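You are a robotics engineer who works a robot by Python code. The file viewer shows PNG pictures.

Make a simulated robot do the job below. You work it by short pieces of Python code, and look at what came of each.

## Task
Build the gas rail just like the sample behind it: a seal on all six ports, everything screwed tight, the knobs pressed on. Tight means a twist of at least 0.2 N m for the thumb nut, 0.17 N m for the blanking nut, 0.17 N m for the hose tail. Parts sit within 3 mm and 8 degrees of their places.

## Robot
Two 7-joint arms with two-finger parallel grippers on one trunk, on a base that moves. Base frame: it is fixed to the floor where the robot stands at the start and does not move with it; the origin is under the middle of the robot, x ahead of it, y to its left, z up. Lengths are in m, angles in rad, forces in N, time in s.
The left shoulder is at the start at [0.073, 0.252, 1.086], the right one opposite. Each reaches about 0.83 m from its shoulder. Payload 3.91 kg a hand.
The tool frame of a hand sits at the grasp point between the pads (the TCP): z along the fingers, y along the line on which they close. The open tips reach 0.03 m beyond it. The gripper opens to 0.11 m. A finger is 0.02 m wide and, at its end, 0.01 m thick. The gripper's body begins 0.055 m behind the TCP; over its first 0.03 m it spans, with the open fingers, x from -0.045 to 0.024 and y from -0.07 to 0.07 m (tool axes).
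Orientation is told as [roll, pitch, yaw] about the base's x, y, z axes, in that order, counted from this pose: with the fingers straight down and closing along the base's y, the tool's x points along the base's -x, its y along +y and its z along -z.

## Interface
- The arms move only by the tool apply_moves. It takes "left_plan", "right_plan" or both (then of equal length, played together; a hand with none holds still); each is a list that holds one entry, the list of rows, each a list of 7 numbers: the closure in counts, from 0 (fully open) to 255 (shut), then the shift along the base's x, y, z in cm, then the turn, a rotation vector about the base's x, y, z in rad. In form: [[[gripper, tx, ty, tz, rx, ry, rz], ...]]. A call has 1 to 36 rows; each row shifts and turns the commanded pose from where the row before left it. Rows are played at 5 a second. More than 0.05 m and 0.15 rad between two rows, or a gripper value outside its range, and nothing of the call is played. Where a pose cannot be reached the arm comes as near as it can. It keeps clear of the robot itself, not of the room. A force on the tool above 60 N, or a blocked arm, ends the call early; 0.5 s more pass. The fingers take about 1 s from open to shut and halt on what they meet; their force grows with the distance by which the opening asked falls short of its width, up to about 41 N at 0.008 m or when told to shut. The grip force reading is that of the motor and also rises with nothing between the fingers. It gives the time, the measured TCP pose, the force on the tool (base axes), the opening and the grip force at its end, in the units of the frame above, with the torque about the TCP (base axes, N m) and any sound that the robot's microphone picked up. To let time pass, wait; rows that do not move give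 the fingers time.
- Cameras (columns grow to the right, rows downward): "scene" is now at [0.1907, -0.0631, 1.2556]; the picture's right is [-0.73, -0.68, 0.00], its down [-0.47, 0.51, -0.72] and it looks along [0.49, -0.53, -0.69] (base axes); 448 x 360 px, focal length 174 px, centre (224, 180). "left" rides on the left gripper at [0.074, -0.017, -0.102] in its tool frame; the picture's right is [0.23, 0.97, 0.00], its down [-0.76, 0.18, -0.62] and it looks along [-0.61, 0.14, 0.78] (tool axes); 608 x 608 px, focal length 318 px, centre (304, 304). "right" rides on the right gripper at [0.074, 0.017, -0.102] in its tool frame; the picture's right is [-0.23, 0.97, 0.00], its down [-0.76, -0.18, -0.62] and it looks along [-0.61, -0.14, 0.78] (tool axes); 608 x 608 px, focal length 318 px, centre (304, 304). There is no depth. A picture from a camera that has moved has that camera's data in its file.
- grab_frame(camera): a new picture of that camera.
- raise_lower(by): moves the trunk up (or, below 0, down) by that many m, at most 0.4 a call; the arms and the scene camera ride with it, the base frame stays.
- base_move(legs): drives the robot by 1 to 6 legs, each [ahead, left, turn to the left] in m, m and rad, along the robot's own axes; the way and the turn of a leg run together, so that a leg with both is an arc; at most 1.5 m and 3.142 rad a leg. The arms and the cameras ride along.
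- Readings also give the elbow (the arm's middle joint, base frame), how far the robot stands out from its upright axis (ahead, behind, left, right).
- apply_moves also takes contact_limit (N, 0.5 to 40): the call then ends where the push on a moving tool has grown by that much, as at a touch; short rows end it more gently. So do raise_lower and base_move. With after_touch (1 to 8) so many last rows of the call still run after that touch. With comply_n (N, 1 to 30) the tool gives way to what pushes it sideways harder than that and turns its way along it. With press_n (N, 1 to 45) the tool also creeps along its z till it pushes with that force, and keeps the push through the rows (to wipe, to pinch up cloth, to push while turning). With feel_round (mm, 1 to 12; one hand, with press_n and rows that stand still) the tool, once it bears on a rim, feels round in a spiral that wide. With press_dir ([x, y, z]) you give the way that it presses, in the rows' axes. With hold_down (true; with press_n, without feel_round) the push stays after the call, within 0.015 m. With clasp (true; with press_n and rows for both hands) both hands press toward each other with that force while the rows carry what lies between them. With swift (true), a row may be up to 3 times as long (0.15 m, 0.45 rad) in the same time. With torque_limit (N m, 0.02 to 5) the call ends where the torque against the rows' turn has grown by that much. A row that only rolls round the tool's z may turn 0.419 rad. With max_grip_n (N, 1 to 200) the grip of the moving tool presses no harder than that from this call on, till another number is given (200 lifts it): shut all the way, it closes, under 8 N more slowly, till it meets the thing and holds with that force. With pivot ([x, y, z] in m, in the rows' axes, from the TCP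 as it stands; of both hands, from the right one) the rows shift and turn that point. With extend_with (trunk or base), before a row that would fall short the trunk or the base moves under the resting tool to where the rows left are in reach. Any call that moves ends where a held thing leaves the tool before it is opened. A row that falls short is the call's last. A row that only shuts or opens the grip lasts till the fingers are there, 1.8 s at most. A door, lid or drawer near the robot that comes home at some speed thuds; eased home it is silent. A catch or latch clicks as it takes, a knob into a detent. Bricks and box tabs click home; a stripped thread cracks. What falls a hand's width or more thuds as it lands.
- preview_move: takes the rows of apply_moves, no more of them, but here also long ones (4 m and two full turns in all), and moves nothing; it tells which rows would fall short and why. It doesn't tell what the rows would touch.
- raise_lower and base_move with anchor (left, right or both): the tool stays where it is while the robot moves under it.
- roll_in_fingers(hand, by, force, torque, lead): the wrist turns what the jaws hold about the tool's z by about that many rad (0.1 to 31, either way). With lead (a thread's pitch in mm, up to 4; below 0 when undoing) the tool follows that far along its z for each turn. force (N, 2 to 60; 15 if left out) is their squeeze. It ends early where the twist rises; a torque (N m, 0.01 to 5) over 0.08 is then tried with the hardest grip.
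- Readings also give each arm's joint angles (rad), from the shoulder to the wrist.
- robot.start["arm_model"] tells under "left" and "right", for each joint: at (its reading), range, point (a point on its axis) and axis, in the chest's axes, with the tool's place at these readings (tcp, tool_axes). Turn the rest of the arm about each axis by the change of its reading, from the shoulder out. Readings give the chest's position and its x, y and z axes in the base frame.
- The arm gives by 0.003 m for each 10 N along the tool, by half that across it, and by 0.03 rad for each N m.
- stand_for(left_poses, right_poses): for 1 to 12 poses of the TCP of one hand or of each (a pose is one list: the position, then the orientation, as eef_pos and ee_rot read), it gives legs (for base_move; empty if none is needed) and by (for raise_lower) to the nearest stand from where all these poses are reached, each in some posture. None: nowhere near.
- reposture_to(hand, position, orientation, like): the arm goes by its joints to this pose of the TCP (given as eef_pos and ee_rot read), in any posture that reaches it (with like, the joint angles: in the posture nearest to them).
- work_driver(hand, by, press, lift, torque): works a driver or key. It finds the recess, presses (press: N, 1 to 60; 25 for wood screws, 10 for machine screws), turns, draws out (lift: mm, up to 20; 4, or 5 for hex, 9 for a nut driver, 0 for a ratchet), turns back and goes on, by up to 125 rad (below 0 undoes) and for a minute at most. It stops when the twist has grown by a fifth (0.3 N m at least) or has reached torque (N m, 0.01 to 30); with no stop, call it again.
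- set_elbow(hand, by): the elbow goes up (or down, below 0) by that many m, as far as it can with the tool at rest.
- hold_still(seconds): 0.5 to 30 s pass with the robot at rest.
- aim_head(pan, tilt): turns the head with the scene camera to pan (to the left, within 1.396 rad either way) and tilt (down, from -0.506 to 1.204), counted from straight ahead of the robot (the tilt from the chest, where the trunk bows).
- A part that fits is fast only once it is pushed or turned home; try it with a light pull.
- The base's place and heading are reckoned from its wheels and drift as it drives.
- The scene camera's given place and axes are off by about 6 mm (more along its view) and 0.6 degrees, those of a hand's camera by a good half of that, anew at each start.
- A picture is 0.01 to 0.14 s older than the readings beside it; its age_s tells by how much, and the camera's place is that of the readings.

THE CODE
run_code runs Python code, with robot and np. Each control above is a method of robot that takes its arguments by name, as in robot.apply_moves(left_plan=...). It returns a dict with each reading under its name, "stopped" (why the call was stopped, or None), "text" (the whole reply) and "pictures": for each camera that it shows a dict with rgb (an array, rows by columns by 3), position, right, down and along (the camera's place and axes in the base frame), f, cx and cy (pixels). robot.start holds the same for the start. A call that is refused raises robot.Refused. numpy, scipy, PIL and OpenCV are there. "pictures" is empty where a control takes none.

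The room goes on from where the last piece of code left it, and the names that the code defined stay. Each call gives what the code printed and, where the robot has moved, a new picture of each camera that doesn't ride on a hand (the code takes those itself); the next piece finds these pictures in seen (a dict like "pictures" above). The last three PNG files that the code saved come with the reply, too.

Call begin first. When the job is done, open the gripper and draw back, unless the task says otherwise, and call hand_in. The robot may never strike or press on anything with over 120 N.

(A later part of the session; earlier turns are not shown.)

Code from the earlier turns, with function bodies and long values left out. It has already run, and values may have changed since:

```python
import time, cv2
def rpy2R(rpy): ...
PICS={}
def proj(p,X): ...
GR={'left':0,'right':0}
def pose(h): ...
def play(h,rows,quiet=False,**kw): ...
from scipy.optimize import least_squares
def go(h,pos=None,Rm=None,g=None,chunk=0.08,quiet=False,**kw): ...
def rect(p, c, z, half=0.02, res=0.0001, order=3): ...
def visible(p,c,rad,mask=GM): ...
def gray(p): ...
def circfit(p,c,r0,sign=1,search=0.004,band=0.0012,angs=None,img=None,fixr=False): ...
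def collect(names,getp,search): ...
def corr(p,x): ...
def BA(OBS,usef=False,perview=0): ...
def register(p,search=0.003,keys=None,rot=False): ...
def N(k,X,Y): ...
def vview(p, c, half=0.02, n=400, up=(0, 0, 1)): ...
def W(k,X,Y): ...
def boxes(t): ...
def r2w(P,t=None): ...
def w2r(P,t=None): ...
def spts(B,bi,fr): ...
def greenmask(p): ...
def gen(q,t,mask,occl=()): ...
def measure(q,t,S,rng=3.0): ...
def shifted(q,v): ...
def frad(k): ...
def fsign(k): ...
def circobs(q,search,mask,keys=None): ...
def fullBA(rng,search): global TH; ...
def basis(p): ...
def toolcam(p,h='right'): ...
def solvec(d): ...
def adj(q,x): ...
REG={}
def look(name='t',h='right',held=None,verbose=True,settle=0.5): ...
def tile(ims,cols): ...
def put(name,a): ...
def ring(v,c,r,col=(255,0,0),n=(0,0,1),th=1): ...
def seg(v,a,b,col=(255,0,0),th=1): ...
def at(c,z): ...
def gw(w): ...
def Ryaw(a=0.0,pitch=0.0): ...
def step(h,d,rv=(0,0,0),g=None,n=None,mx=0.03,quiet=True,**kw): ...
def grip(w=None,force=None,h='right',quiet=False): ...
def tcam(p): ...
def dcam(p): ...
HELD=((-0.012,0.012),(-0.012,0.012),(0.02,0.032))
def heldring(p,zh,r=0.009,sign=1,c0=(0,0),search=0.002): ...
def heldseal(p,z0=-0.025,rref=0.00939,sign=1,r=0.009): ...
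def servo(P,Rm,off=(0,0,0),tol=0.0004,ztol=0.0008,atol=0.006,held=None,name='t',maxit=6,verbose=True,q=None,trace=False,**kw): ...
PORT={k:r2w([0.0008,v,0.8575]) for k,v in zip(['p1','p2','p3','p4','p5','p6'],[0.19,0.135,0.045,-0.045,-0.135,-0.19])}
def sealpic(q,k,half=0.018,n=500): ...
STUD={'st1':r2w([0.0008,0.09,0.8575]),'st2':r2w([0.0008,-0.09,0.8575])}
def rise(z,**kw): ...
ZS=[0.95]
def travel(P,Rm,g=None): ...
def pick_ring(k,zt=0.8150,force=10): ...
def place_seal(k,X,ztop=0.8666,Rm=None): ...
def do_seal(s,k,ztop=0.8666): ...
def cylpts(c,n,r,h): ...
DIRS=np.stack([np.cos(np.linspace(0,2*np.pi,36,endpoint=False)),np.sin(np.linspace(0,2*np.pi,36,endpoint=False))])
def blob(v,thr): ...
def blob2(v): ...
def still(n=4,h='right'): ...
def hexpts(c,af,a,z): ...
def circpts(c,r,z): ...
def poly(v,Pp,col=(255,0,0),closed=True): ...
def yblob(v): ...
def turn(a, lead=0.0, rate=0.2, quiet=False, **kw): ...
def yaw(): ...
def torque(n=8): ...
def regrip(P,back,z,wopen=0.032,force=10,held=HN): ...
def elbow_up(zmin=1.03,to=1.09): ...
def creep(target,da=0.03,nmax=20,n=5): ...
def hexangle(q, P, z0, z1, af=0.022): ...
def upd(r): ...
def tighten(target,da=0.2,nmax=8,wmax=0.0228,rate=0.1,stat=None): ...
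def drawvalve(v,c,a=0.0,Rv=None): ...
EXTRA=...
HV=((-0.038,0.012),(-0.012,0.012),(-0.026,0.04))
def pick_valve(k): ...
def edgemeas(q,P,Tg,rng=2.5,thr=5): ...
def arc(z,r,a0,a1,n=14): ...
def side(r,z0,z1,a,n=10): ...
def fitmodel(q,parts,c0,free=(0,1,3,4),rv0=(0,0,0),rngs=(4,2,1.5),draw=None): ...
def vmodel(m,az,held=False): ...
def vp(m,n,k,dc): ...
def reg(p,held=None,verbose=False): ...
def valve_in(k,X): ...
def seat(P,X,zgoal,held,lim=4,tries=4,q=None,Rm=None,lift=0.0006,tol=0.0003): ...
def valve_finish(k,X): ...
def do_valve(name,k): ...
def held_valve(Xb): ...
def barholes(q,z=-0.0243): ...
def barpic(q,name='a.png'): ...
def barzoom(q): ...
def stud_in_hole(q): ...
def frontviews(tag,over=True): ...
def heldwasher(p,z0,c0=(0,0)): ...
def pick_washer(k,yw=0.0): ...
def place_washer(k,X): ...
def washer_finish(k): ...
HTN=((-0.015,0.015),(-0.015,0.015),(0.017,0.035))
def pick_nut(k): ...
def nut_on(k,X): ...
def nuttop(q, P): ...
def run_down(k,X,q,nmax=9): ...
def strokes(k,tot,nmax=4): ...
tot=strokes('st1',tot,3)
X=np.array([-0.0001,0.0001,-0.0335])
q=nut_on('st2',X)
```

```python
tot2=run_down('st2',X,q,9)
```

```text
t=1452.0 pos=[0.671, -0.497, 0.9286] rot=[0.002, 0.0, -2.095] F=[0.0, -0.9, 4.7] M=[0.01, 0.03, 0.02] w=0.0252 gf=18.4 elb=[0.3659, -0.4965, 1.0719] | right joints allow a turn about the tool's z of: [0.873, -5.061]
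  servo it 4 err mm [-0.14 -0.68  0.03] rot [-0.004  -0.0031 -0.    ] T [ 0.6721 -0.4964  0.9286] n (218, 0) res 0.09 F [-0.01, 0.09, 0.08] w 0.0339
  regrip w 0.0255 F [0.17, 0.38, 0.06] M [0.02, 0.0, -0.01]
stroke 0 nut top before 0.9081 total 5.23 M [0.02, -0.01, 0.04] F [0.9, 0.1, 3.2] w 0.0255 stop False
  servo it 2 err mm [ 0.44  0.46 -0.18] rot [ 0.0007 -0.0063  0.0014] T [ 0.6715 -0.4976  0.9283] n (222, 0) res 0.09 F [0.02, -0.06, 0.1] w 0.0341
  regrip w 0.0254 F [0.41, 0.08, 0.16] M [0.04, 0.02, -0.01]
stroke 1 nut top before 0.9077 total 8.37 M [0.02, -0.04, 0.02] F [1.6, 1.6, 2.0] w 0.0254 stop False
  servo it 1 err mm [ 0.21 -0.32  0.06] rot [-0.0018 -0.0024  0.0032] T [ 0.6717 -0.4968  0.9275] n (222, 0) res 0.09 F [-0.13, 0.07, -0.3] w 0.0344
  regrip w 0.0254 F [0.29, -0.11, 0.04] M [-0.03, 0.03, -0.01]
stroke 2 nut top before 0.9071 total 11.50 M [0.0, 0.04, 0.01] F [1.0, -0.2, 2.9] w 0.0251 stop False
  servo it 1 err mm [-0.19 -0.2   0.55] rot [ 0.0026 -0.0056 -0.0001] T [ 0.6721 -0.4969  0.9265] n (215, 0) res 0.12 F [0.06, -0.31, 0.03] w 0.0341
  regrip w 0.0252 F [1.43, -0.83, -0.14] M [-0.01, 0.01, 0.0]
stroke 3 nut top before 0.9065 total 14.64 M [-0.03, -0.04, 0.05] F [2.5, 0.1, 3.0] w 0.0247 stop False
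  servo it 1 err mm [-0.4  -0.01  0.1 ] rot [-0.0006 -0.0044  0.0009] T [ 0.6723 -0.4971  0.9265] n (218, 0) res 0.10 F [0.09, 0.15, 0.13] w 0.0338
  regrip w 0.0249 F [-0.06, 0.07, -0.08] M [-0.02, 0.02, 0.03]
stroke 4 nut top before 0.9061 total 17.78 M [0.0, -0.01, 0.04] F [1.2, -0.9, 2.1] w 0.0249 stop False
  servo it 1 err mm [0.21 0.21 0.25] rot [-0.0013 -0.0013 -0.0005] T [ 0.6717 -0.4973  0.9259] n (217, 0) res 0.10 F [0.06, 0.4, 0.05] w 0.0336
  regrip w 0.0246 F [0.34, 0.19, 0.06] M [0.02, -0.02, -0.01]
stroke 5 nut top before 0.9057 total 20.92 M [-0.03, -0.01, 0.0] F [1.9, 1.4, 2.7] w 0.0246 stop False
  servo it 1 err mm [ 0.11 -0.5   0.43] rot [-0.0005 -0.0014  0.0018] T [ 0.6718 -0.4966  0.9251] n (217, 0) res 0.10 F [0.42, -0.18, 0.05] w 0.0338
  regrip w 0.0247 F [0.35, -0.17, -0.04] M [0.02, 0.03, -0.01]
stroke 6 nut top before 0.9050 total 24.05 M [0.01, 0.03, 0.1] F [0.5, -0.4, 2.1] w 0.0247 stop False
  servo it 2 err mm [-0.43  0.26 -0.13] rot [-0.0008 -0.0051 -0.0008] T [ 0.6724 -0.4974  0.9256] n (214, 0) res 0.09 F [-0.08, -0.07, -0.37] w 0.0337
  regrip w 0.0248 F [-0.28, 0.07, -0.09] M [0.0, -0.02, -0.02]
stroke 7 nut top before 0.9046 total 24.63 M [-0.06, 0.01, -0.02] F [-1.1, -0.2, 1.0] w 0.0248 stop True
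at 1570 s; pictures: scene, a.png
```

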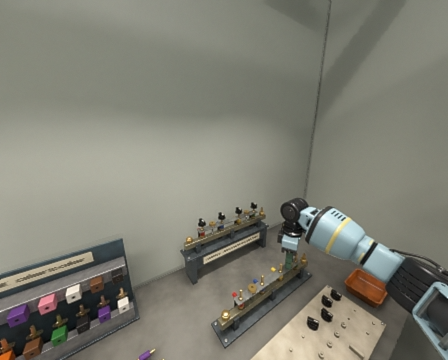

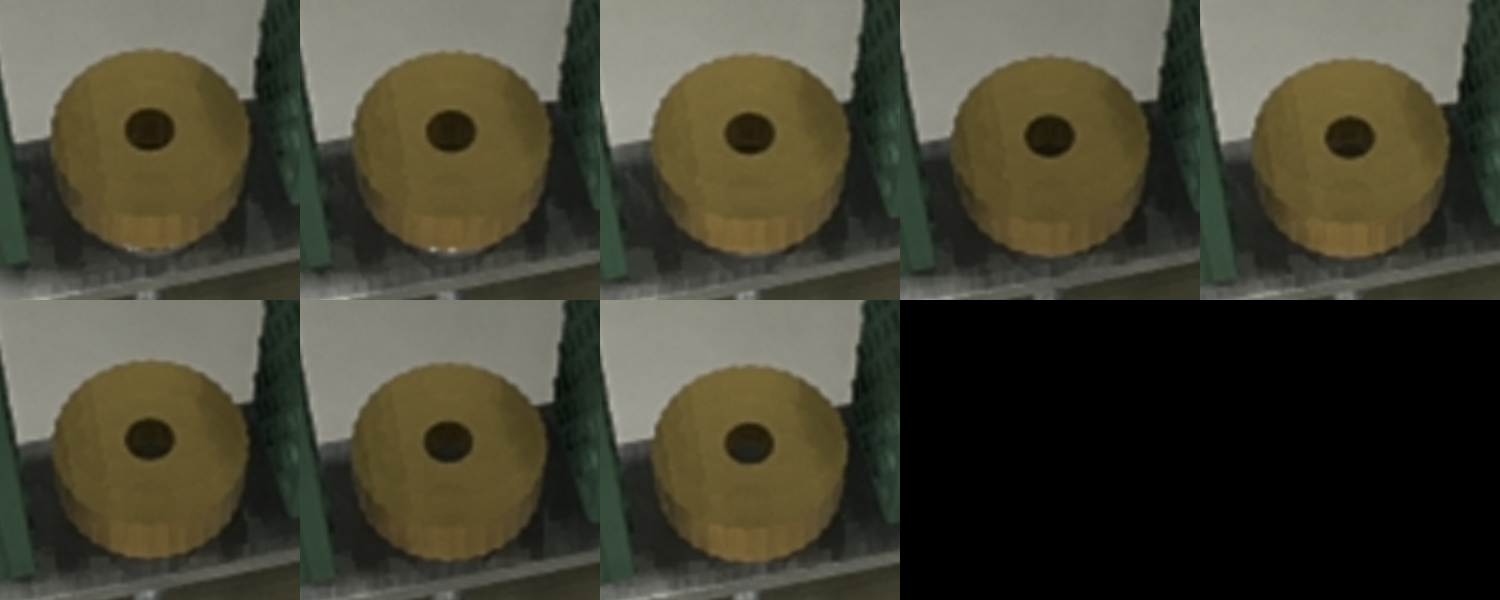

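```python
def tighten_nut(k,target=0.45):
    P=STUD[k]; grip(0.034,200,quiet=True); turn(yaw()-1.05,rate=0.3,quiet=True)
    q=servo(at(P,0.9245),rpy2R([0,0,1.05]),held=HTN,tol=0.0004,ztol=0.0007,atol=0.008,contact_limit=4)
    grip(None,200)
    ok=tighten(target,da=0.15,nmax=16,wmax=0.028,rate=0.075)
    r=play('right',[[GR['right'],0,0,0,0,0,-0.005]]*10,quiet=True); print('crawl',r['right_moment'],r['right_grip_width'],ok)
tighten_nut('st2')
```

```text
servo it 3 err mm [ 0.4  -0.    0.18] rot [-0.0024  0.002  -0.0004] T [ 0.6715 -0.4971  0.9243] n (218, 0) res 0.12 F [0.2, -0.12, 0.07] w 0.0335
t=1576.8 pos=[0.6698, -0.4984, 0.926] rot=[-0.001, -0.003, 1.05] F=[0.16, 0.15, 0.22] M=[-0.01, -0.03, 0.02] w=0.0240 gf=40.9 elb=[0.3646, -0.4956, 1.0658] | right joints allow a turn about the tool's z of: [4.014, -1.92]
  yaw 0.900 Mz first 0.08 mean 0.065 F [ 0.4  0.  -0.2] w 0.024 gf 41.1
  yaw 0.746 Mz first 0.10 mean 0.062 F [-2.9  2.1  0.5] w 0.024 gf 41.1
  yaw 0.603 Mz first 0.13 mean 0.048 F [-2.9  1.9  0.2] w 0.024 gf 41.2
  yaw 0.455 Mz first 0.17 mean 0.075 F [-2.4  1.7  0.9] w 0.024 gf 41.1
  yaw 0.302 Mz first 0.10 mean 0.018 F [ 0.6 -0.5  0.2] w 0.0239 gf 40.9
  yaw 0.154 Mz first 0.20 mean 0.075 F [-2.6  1.5 -0.4] w 0.0239 gf 41.3
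  yaw 0.002 Mz first 0.14 mean 0.120 F [ 0.1  0.  -0.4] w 0.0239 gf 40.6
  yaw -0.148 Mz first 0.07 mean 0.053 F [-1.   1.  -3.1] w 0.0239 gf 41.0
  yaw -0.298 Mz first 0.25 mean 0.077 F [-3.   2.8 -2.9] w 0.024 gf 41.2
  yaw -0.445 Mz first 0.23 mean 0.093 F [-1.4  4.2 -0.5] w 0.024 gf 41.2
  yaw -0.599 Mz first 0.27 mean 0.093 F [-1.4  3.8 -2.9] w 0.024 gf 41.4
  yaw -0.746 Mz first 0.21 mean 0.133 F [ 0.2  2.7 -3. ] w 0.024 gf 41.1
  yaw -0.895 Mz first 0.32 mean 0.105 F [-0.4  0.9  0. ] w 0.024 gf 40.8
  yaw -1.048 Mz first 0.29 mean 0.102 F [ 0.3  1.5 -0. ] w 0.024 gf 40.8
  yaw -1.199 Mz first 0.30 mean 0.135 F [-1.3  3.3 -0.2] w 0.024 gf 40.4
  yaw -1.353 Mz first 0.33 mean 0.128 F [-3.3  1.7  0. ] w 0.0245 gf 41.1
crawl [0.02, 0.04, 0.19] 0.0244 False
at 1610 s; pictures: scene
```

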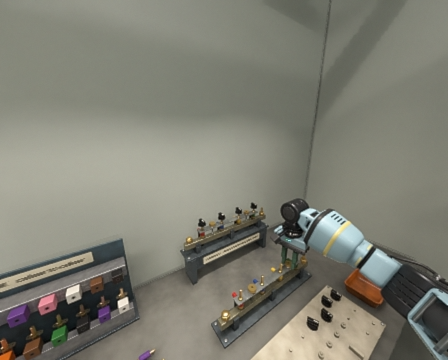

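```python
def tighten_nut(k,target=0.45,nmax=12,da=0.2):
    P=STUD[k]; grip(0.034,200,quiet=True); turn(yaw()-1.05,rate=0.3,quiet=True)
    q=servo(at(P,0.9245),rpy2R([0,0,1.05]),held=HTN,tol=0.0004,ztol=0.0007,atol=0.008,contact_limit=4)
    grip(None,200); pics=[]
    for i in range(nmax):
        r=turn(da,rate=0.1,lead=1.0,quiet=True); m0=r['right_moment'][2]
        r=play('right',[[GR['right'],0,0,0,0,0,-0.005]]*6,quiet=True); m1=r['right_moment'][2]
        print('  yaw %.3f turning %.2f crawl %.2f'%(yaw(),m0,m1),'F',r['right_force'],'w',r['right_grip_width'])
        if m1>=target or m0>0.62: break
tighten_nut('st2',0.36,8)
```

```text
servo it 0 err mm [-0.22  0.28  0.03] rot [ 0.0014  0.0003 -0.0016] T [ 0.6722 -0.4974  0.9245] n (217, 0) res 0.10 F [-0.29, 0.11, -0.04] w 0.0341
t=1615.5 pos=[0.6708, -0.4994, 0.925] rot=[0.002, 0.001, 1.05] F=[-1.0, 0.27, 0.33] M=[0.03, 0.05, -0.01] w=0.0249 gf=40.9 elb=[0.3676, -0.4948, 1.0715] | right joints allow a turn about the tool's z of: [4.014, -1.92]
  yaw 0.824 turning 0.12 crawl 0.08 F [-1.0, 1.1, 0.2] w 0.0243
  yaw 0.599 turning 0.33 crawl 0.22 F [1.0, 0.2, 0.4] w 0.024
  yaw 0.371 turning 0.35 crawl 0.28 F [0.3, 0.2, 1.8] w 0.0242
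  yaw 0.144 turning 0.46 crawl 0.43 F [0.6, -0.2, 0.2] w 0.0242
at 1624 s; pictures: scene
```

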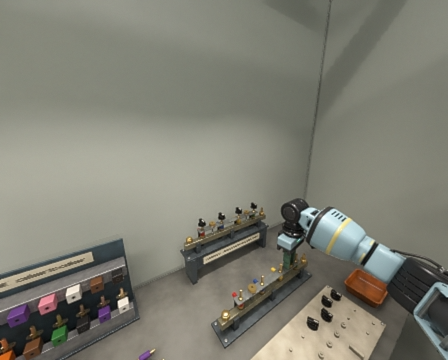

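```python
grip(0.034,quiet=True); turn(yaw(),rate=0.3,quiet=True); step('right',[0,0,0.02],mx=0.01); rise(0.975)
P=STUD['st1']; go('right',at(P,0.975),Ryaw(0),quiet=True,chunk=0.1)
q=servo(at(P,0.95),Ryaw(0),tol=0.001,ztol=0.002,held=HTN)
q=servo(at(P,0.9255),Ryaw(0),tol=0.0006,ztol=0.001,held=HTN,q=q,contact_limit=4); print(nuttop(q,P))
tighten_nut('st1',0.36,11)
```

```text
servo it 2 err mm [0.26 0.12 0.68] rot [0.0019 0.0031 0.001 ] T [ 0.6714 -0.3172  0.9493] n (276, 1) res 0.09 F [-0.2, -0.21, 0.21] w 0.0342
  servo it 3 err mm [-0.54 -0.01  0.71] rot [0.0018 0.0042 0.0008] T [ 0.6722 -0.3171  0.9248] n (255, 1) res 0.09 F [0.38, 0.46, 0.07] w 0.0342
0.9046164409159676
  servo it 0 err mm [ 0.08 -0.01 -0.68] rot [-0.0034  0.0029 -0.0025] T [ 0.6715 -0.3171  0.9252] n (192, 2) res 0.09 F [-0.32, -0.07, 0.43] w 0.0342
t=1639.7 pos=[0.6726, -0.3182, 0.926] rot=[-0.001, -0.005, 1.052] F=[0.28, -0.29, -0.04] M=[0.0, -0.03, 0.02] w=0.0241 gf=41.1 elb=[0.4052, -0.4732, 1.0742] | right joints allow a turn about the tool's z of: [3.491, -2.443]
  yaw 0.831 turning 0.12 crawl 0.15 F [-0.3, -0.2, -0.5] w 0.0241
  yaw 0.597 turning 0.11 crawl 0.12 F [-2.2, -1.7, 0.6] w 0.0241
  yaw 0.372 turning 0.17 crawl 0.10 F [0.3, -0.3, -1.2] w 0.0241
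  yaw 0.141 turning 0.14 crawl 0.19 F [0.0, -0.9, -0.1] w 0.0241
  yaw -0.090 turning 0.15 crawl 0.07 F [-0.9, 0.2, 0.3] w 0.0241
  yaw -0.319 turning 0.22 crawl 0.23 F [0.4, 0.2, 0.3] w 0.0241
  yaw -0.549 turning 0.19 crawl 0.17 F [-0.9, -0.9, -1.7] w 0.0241
  yaw -0.778 turning 0.31 crawl 0.19 F [-0.5, -0.8, -0.9] w 0.0241
  yaw -1.007 turning 0.26 crawl 0.25 F [0.3, 0.5, -0.3] w 0.0241
  yaw -1.241 turning 0.29 crawl 0.26 F [-0.8, 0.2, -0.2] w 0.0241
  yaw -1.467 turning 0.27 crawl 0.24 F [-0.7, 0.3, 0.7] w 0.0241
at 1663 s; pictures: scene
```

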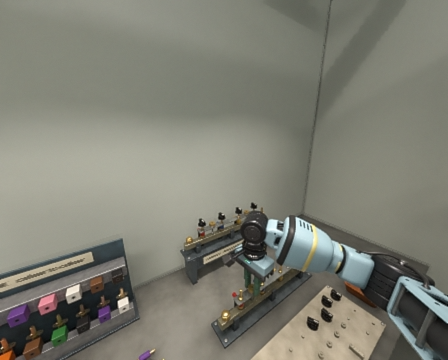

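```python
def tighten_nut2(k,target=0.35,nmax=10,da=0.2,back=None):
    P=STUD[k]; y0=yaw(); grip(0.034,200,quiet=True)
    y1=y0+np.pi/3*np.floor((1.4-y0)/(np.pi/3)); turn(y0-y1,rate=0.3,quiet=True)
    q=servo(at(P,0.9245),rpy2R([0,0,y1]),held=HTN,tol=0.0004,ztol=0.0007,atol=0.008,contact_limit=4)
    grip(None,200); hist=[]
    for i in range(nmax):
        r=turn(da,rate=0.1,lead=1.0,quiet=True); m0=r['right_moment'][2]; ms=[]
        for j in range(2):
            r=play('right',[[GR['right'],0,0,0,0,0,-0.005]]*6,quiet=True); ms.append(r['right_moment'][2])
        print('  yaw %.3f turning %.2f crawl'%(yaw(),m0),ms,'F',r['right_force'],'w',r['right_grip_width']); hist+=ms
        if (len(hist)>=4 and np.mean(hist[-4:])>=target) or m0>0.6: break
tighten_nut2('st1',0.35,9)
```

```text
servo it 1 err mm [0.36 0.38 0.09] rot [0.0017 0.0053 0.0027] T [ 0.6713 -0.3175  0.9244] n (223, 2) res 0.12 F [-0.27, 0.01, -0.11] w 0.0344
t=1669.3 pos=[0.6712, -0.3185, 0.9251] rot=[0.006, 0.002, 0.625] F=[-1.03, 0.44, 0.17] M=[-0.03, -0.01, 0.01] w=0.0241 gf=41.0 elb=[0.4076, -0.4749, 1.0755] | right joints allow a turn about the tool's z of: [2.967, -2.967]
  yaw 0.377 turning 0.38 crawl [0.33, 0.32] F [-0.8, 0.6, -0.4] w 0.0241
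  yaw 0.116 turning 0.38 crawl [0.14, 0.28] F [-2.3, -0.2, 0.4] w 0.024
  yaw -0.144 turning 0.37 crawl [0.22, 0.28] F [-3.3, 2.1, 0.3] w 0.0245
  yaw -0.409 turning 0.07 crawl [0.12, 0.13] F [0.5, 0.7, 0.2] w 0.0243
  yaw -0.671 turning 0.30 crawl [0.32, 0.29] F [0.3, 0.7, 1.2] w 0.0247
  yaw -0.930 turning 0.05 crawl [0.14, 0.17] F [-0.7, 0.5, 0.4] w 0.0243
  yaw -1.186 turning 0.35 crawl [0.32, 0.29] F [-2.2, 1.1, 3.3] w 0.025
  yaw -1.455 turning 0.06 crawl [0.08, 0.22] F [0.5, 0.3, 2.5] w 0.0241
  yaw -1.707 turning 0.33 crawl [0.3, 0.28] F [-0.1, 0.6, 0.7] w 0.0247
at 1702 s; pictures: scene
```

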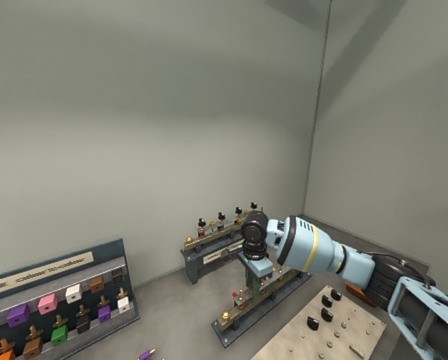

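```python
grip(0.034,quiet=True); turn(yaw(),rate=0.3,quiet=True)
q=look('t',held=HTN); print(nuttop(q,STUD['st1']))
step('right',[0,0,0.02],mx=0.01); rise(0.98)
for k in STUD:
    v=w2r(STUD[k])[1]; EXTRA.append((-0.013,0.015,v-0.013,v+0.013,0.89,0.905))
go('right',[0.58,-0.46,0.96],Ryaw(0),g=gw(0.11),quiet=True,chunk=0.1); q=look('K2')
go('right',[0.58,-0.56,0.95],Ryaw(0),quiet=True,chunk=0.1); q=look('K3')
put('a.png',np.hstack([rect(REG[n],[0.54,y],0.829,(0.035,0.05),0.00011) for n,y in [('K2',-0.468),('K3',-0.572)]]))
VV=[vview(REG[n],[0.532,-0.495,0.818],0.028,500) for n in ['K1','K0','K2','C1','C5','D7']]
put('b.png',tile(VV,3))
```

```text
true [ 0.6714 -0.3177  0.9244] rpy [ 0.0032 -0.0022  0.0013] vs read mm [-0.1  1.   0.4] n (254, 1) res 0.09 w 0.0336
0.904346708641479
  true [ 0.5781 -0.4609  0.9615] rpy [-0.0059  0.0022 -0.0001] vs read mm [ 0.4  0.8 -0.9] n (305, 0) res 0.09 w 0.11
  true [ 0.5816 -0.5578  0.9489] rpy [ 0.0049 -0.0003  0.0009] vs read mm [1.5 0.6 0.3] n (266, 2) res 0.10 w 0.11
at 1711 s; pictures: scene, a.png, b.png
```

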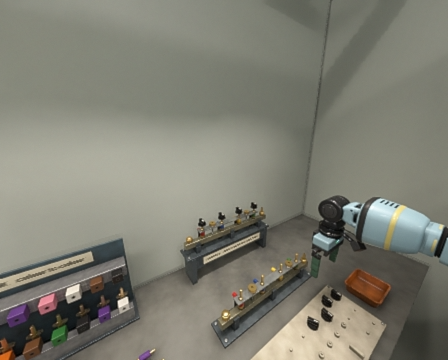

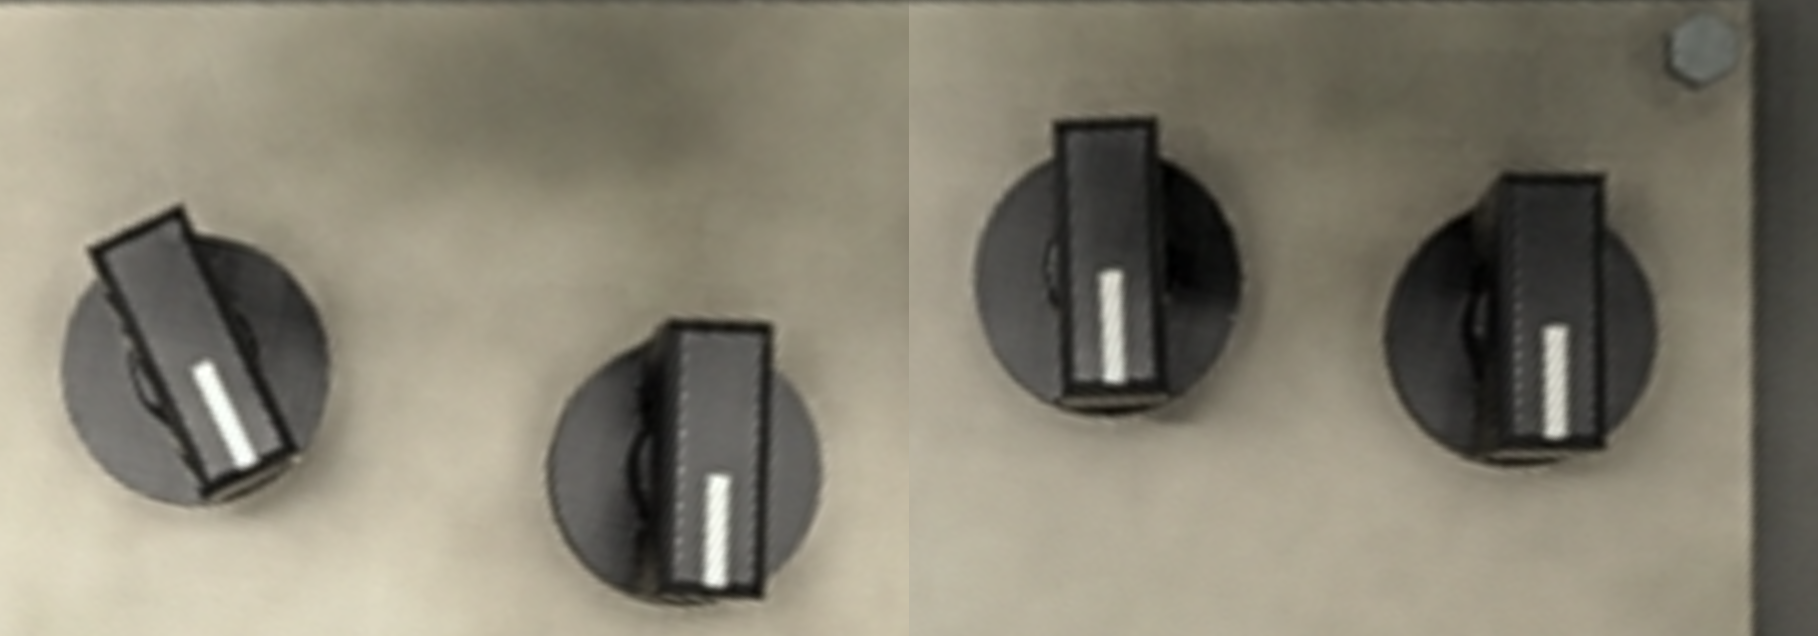

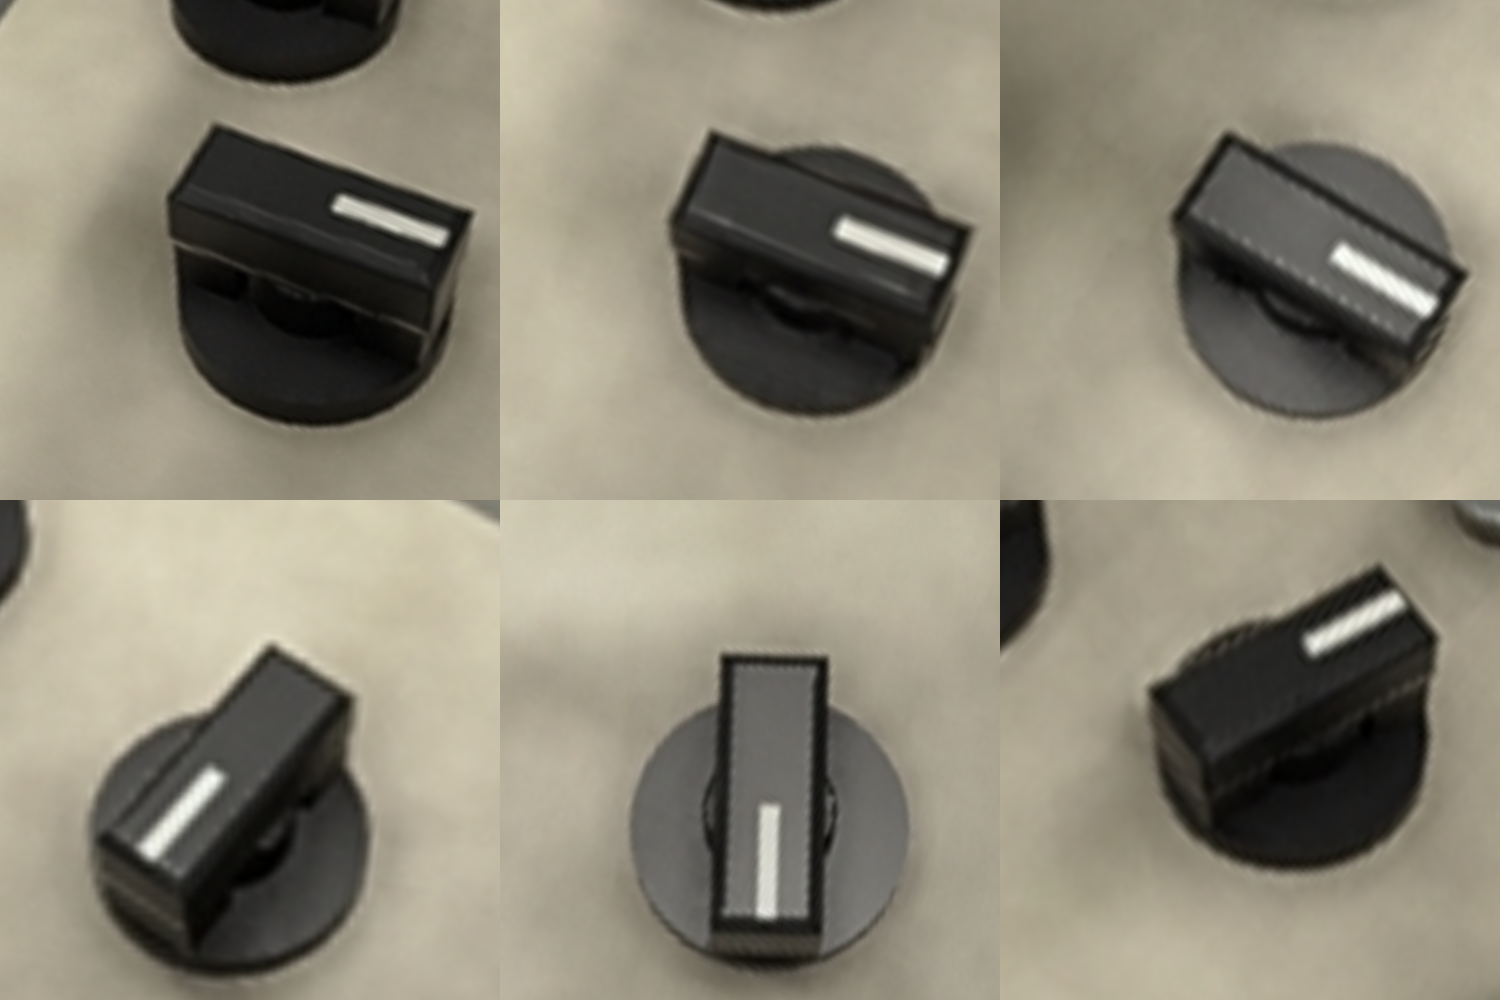

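```python
def dblob(v,thr=None):
    a=cv2.GaussianBlur(v['rgb'],(0,0),1.2).astype(float); g=a.mean(2); bg=np.median(g[g>np.percentile(g,60)])
    m=((g<0.62*bg)|((a[...,0]-a[...,2]<0.06*g)&(g<0.9*bg))).astype(np.uint8)
    m=cv2.morphologyEx(m,cv2.MORPH_OPEN,np.ones((3,3),np.uint8))
    n,lab,st,cen=cv2.connectedComponentsWithStats(m); sc=st[1:,4]/(1+np.linalg.norm(cen[1:]-v['cx'],axis=1)/40)**2; k=1+np.argmax(sc); yy,xx=np.nonzero(lab==k)
    return np.stack([xx+.5,yy+.5],1)
def wing(c,a,L,Wd,z):
    u=np.array([np.cos(a),np.sin(a)]);w=np.array([-u[1],u[0]])
    return np.array([[*(c[:2]+s*L/2*u+t*Wd/2*w),z] for s,t in [(1,1),(1,-1),(-1,-1),(-1,1)]])
def knobpts(c,a,sh,z0=0.8077): return np.vstack([circpts(c,sh[0],z0),circpts(c,sh[0],z0+0.004),wing(c,a,sh[1],sh[2],z0+sh[3])])
KN0={'k1':(0.5362,-0.4392,0.44),'k2':(0.5245,-0.497,0),'k3':(0.5468,-0.5443,0),'k4':(0.5408,-0.5928,0)}
KV={}
for k,c in KN0.items():
    KV[k]=[]
    for n in ['K0','K2','K3','C0','C1','C2','C3','C5','D5','D7','H1']:
        q=REG[n]; cc=np.array([c[0],c[1],0.818])
        if visible(q,cc,0.021,greenmask(PICS[n])) and np.linalg.norm(q['position']-cc)<0.28:
            v=vview(q,cc,0.026,260); v['sup']=(dblob(v)@DIRS).max(0); v['nm']=n; KV[k].append(v)
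    print(k,[v['nm'] for v in KV[k]])
def f(x): return np.concatenate([(proj(v,knobpts(x[4+3*i:6+3*i],x[6+3*i],x[:4]))@DIRS).max(0)-v['sup'] for i,k in enumerate(KN0) for v in KV[k]])
s=least_squares(f,np.r_[0.016,0.030,0.011,0.021,np.ravel(list(KN0.values()))],loss='cauchy',f_scale=1.5,x_scale=[.001]*4+[.001,.001,.05]*4)
KSH=s.x[:4]; KN={k:s.x[4+3*i:7+3*i] for i,k in enumerate(KN0)}; print(KSH*1000,KN,np.median(np.abs(s.fun)))
def drawknob(v,c,a,z0=0.8077):
    poly(v,wing(np.asarray(c),a,KSH[1],KSH[2],z0+KSH[3])); ring(v,at(c,z0),KSH[0],(0,0,255)); ring(v,at(c,z0+0.004),KSH[0],(0,255,0))
ims=[]
for k in KN:
    for v in (KV[k]*3)[:6]: drawknob(v,KN[k],KN[k][2]); ims.append(v)
put('a.png',tile(ims,6))
```

```text
k1 ['K0', 'K2', 'K3', 'C0', 'C1', 'C2', 'C3', 'C5', 'D7']
k2 ['K0', 'K2', 'K3', 'C0', 'C1', 'C2', 'C3', 'C5', 'H1']
k3 ['K0', 'K2', 'K3', 'C0', 'C1', 'C2', 'C3', 'D5']
k4 ['K0', 'K3', 'C0', 'C1', 'C2', 'D5']
[15.9978 30.8088 11.2796 18.7881] {'k1': array([ 0.5366, -0.4394,  0.4541]), 'k2': array([ 0.5246, -0.4973, -0.0307]), 'k3': array([ 0.547 , -0.5442,  0.0473]), 'k4': array([ 0.5408, -0.5933,  0.0024])} 0.6699242967094534
at 1711 s; pictures: a.png
```

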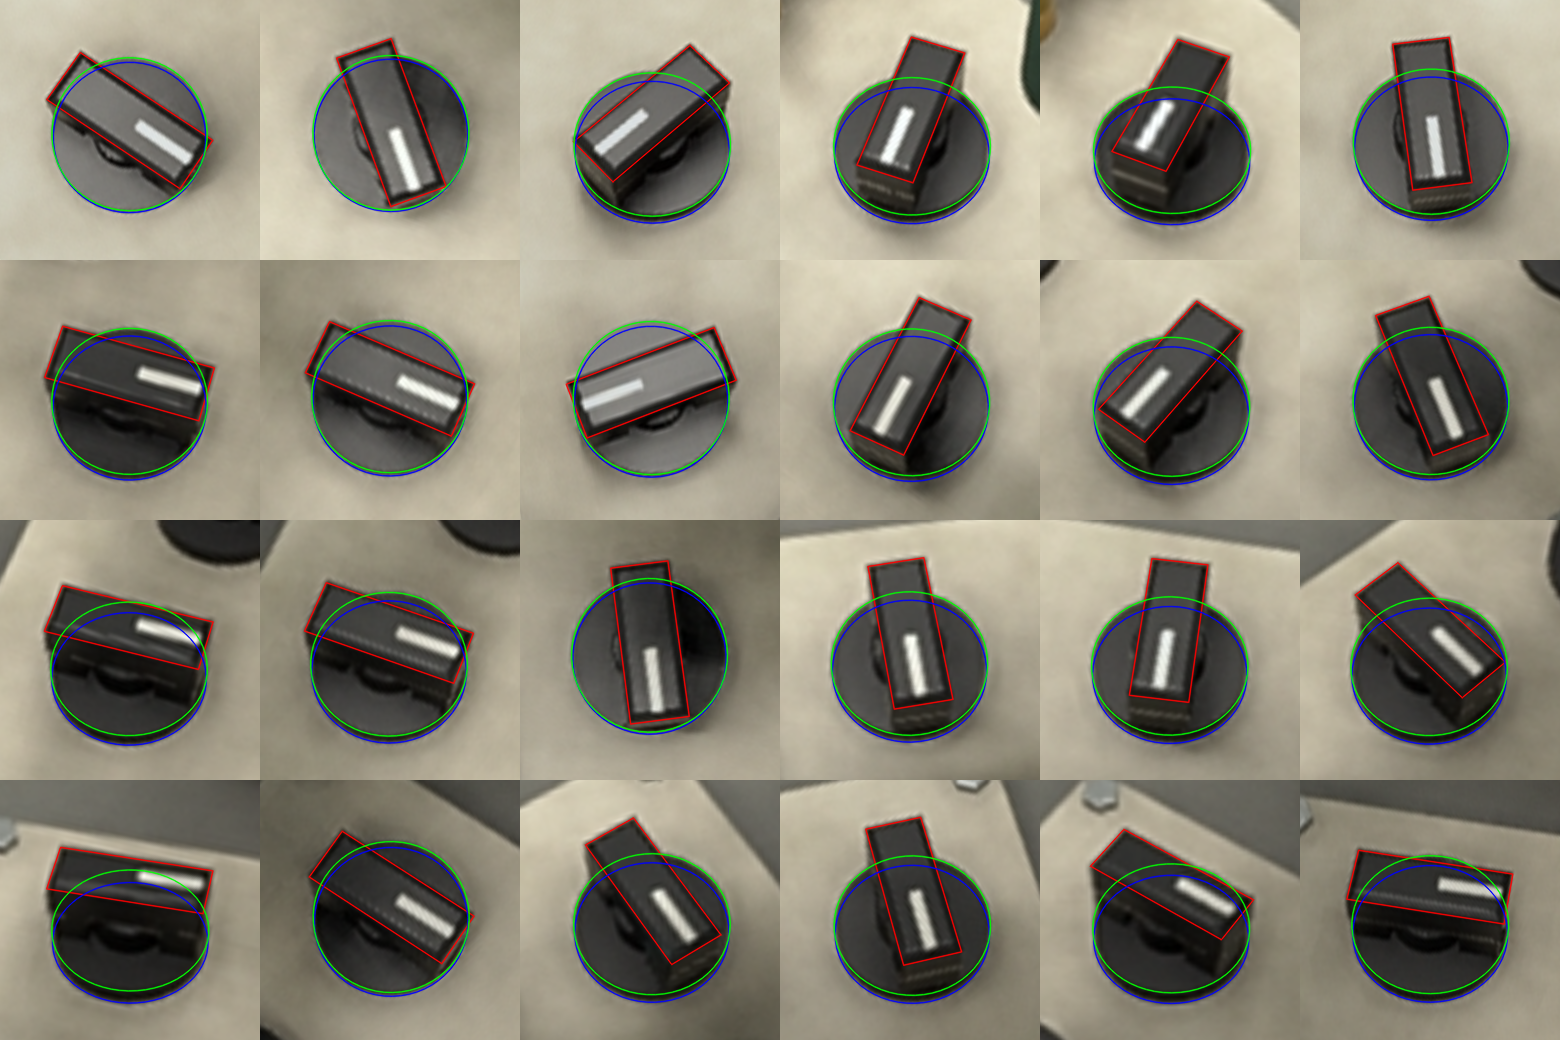

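```python
import inspect
print(KN,KSH,PORT,HTN,HELD,HV,ZS)
print(pose('right'))
```

```text
{'k1': array([ 0.5366, -0.4394,  0.4541]), 'k2': array([ 0.5246, -0.4973, -0.0307]), 'k3': array([ 0.547 , -0.5442,  0.0473]), 'k4': array([ 0.5408, -0.5933,  0.0024])} [0.016  0.0308 0.0113 0.0188] {'p1': array([ 0.6714, -0.2171,  0.8575]), 'p2': array([ 0.6715, -0.2721,  0.8575]), 'p3': array([ 0.6717, -0.3621,  0.8575]), 'p4': array([ 0.6719, -0.4521,  0.8575]), 'p5': array([ 0.672 , -0.5421,  0.8575]), 'p6': array([ 0.6721, -0.5971,  0.8575])} ((-0.015, 0.015), (-0.015, 0.015), (0.017, 0.035)) ((-0.012, 0.012), (-0.012, 0.012), (0.02, 0.032)) ((-0.038, 0.012), (-0.012, 0.012), (-0.026, 0.04)) [0.98]
(array([ 0.5801, -0.5584,  0.9486]), array([[-1.   , -0.001,  0.001],
       [-0.001,  1.   ,  0.003],
       [-0.001,  0.003, -1.   ]]))
at 1711 s; pictures: none, as the robot has not moved
```

```python
print([k for k in PICS.keys()])
put('a.png',tile([np.ascontiguousarray(PICS[k]['rgb'][::-1,::-1]) for k in ['Sm1','Sm2','Sm3','Sm4']],2))
```

```text
['L0', 'R0', 'S0', 'look0', 'look1', 'look2', 'look3', 'a', 'b', 'Lb', 'R1', 'Sm1', 'Sm2', 'Sm3', 'Sm4', 'B1', 'B2', 'B3', 'C0', 'C1', 'C2', 'C3', 'C4', 'C5', 'C6', 'C7', 'C8', 'C9', 'C10', 'C11', 't', 'D0', 'D1', 'D2', 'D3', 'D4', 'D5', 'D6', 'D7', 'D8', 'F0', 'F70', 'F140', 'F200', 'F255', 'E1', 'g', 'h', 'G0', 'G1', 'G2', 'G3', 'H0', 'H1', 'H2', 'V0', 'V1', 'W0', 'W1', 'X0', 'X1', 'Y0', 'Y1', 'K0', 'K1', 'K2', 'K3']
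at 1711 s; pictures: a.png
```

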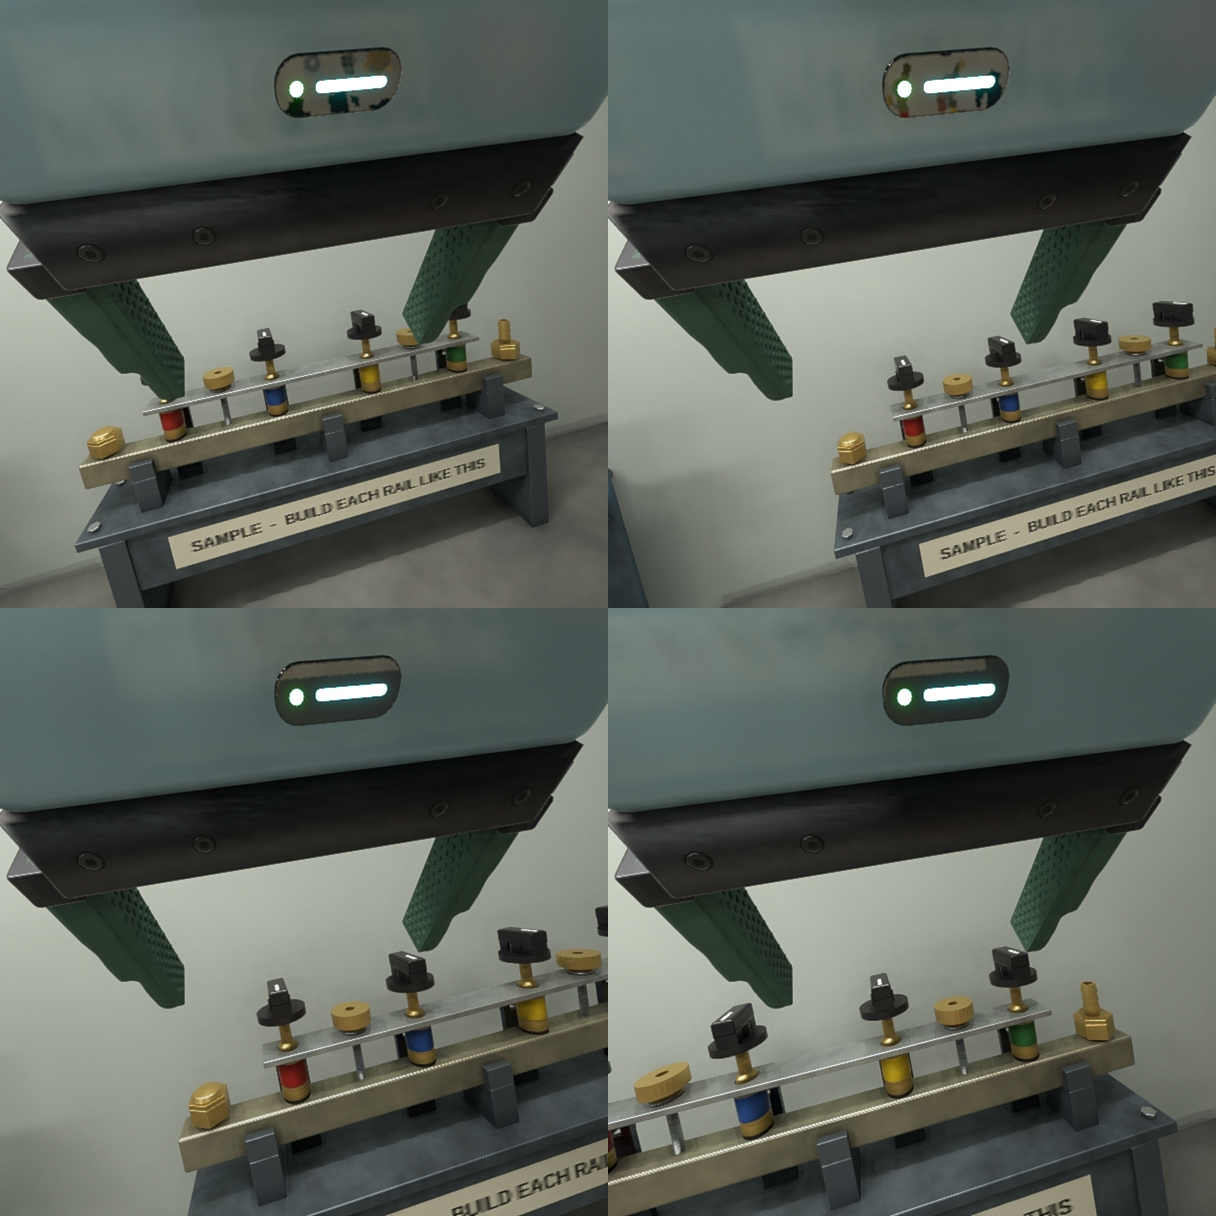

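```python
rise(0.985)
SPV={}
ims=[]
for k in ['p5','p4','p3','p2']:
    P=PORT[k]
    go('right',at(P,0.985),Ryaw(0),g=gw(0.06),quiet=True,chunk=0.25)
    q=look('sp'+k); SPV[k]=[q]
    go('right',at(P+[0.055,0,0],0.975),Ryaw(0),quiet=True,chunk=0.25)
    q2=look('sq'+k); SPV[k].append(q2)
for j in (0,1):
  for k in ['p2','p3','p4','p5']:
    v=vview(SPV[k][j],at(PORT[k],0.918),0.015,400); ring(v,at(PORT[k],0.924),0.0036); ims.append(v)
put('a.png',tile(ims,4))
```

```text
true [ 0.6738 -0.5414  0.9827] rpy [-0.0012  0.0027  0.0095] vs read mm [1.6 1.2 0.6] n (228, 2) res 0.12 w 0.0598
  true [ 0.7298 -0.5399  0.9782] rpy [ 0.0003  0.0018 -0.0012] vs read mm [0.4 0.9 2. ] n (104, 1) res 0.30 w 0.0598
  true [ 0.672  -0.4525  0.9837] rpy [-0.0011  0.0033 -0.0005] vs read mm [1.5 1.2 0.1] n (274, 1) res 0.09 w 0.0598
  true [ 0.7276 -0.451   0.9758] rpy [-0.0002  0.0033  0.0008] vs read mm [-0.8  2.  -0.2] n (141, 1) res 0.17 w 0.0598
  true [ 0.6694 -0.3602  0.9859] rpy [ 0.0055 -0.0037  0.0016] vs read mm [0.7 1.4 0.7] n (348, 2) res 0.10 w 0.0598
  true [ 0.7286 -0.3598  0.9757] rpy [-0.0025 -0.0006  0.0014] vs read mm [ 0.1  1.2 -0.6] n (163, 0) res 0.31 w 0.0598
  true [ 0.6709 -0.2713  0.9855] rpy [-0.0009  0.0011  0.0015] vs read mm [-0.3  0.7 -0.4] n (260, 1) res 0.08 w 0.0598
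  true [ 0.7271 -0.2711  0.9753] rpy [-0.0023  0.0003  0.0008] vs read mm [0.4 2.2 1.3] n (153, 1) res 0.25 w 0.0598
at 1724 s; pictures: scene, a.png
```

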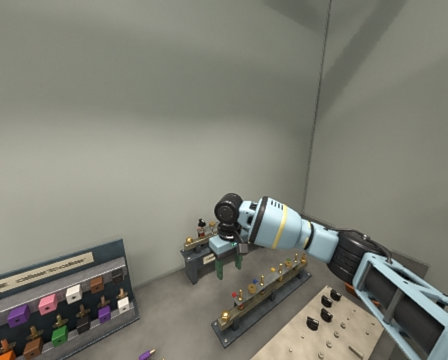

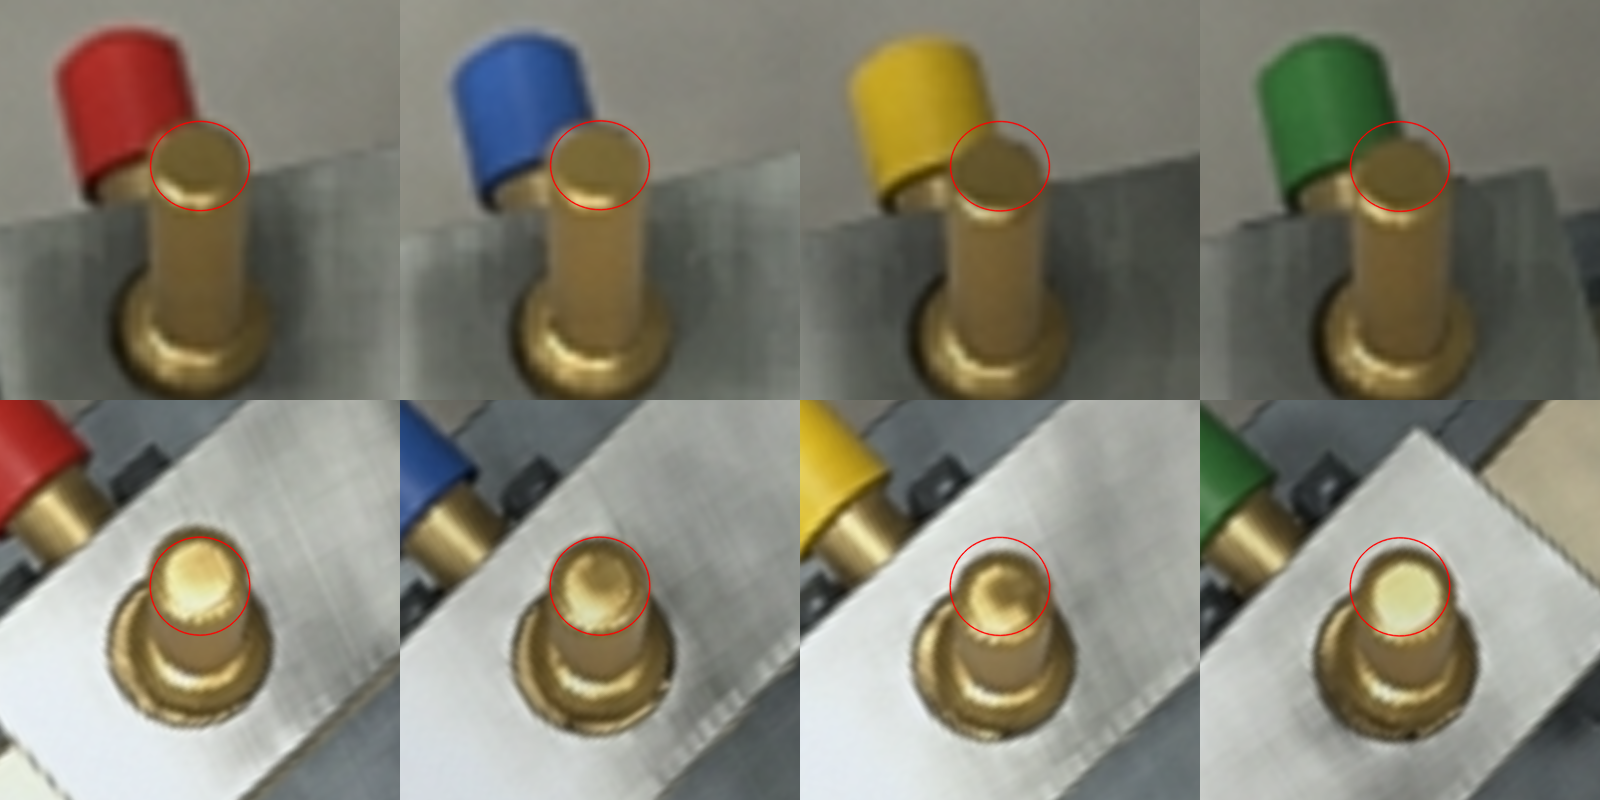

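```python
ims=[]
for n in ['K0','K1','K2','K3']:
    q=REG[n]; print(n,np.round(q['T'],3),np.round(q['position'],3))
    for k in ['k1','k2','k3','k4']:
        v=vview(q,at(KN[k],0.817),0.024,400); ims.append(v)
put('a.png',tile(ims,4))
```

```text
K0 [ 0.5   -0.499  0.92 ] [ 0.504 -0.421  1.024]
K1 [ 0.492 -0.508  0.892] [ 0.491 -0.396  0.958]
K2 [ 0.578 -0.461  0.961] [ 0.502 -0.443  1.066]
K3 [ 0.582 -0.558  0.949] [ 0.506 -0.541  1.053]
at 1724 s; pictures: a.png
```

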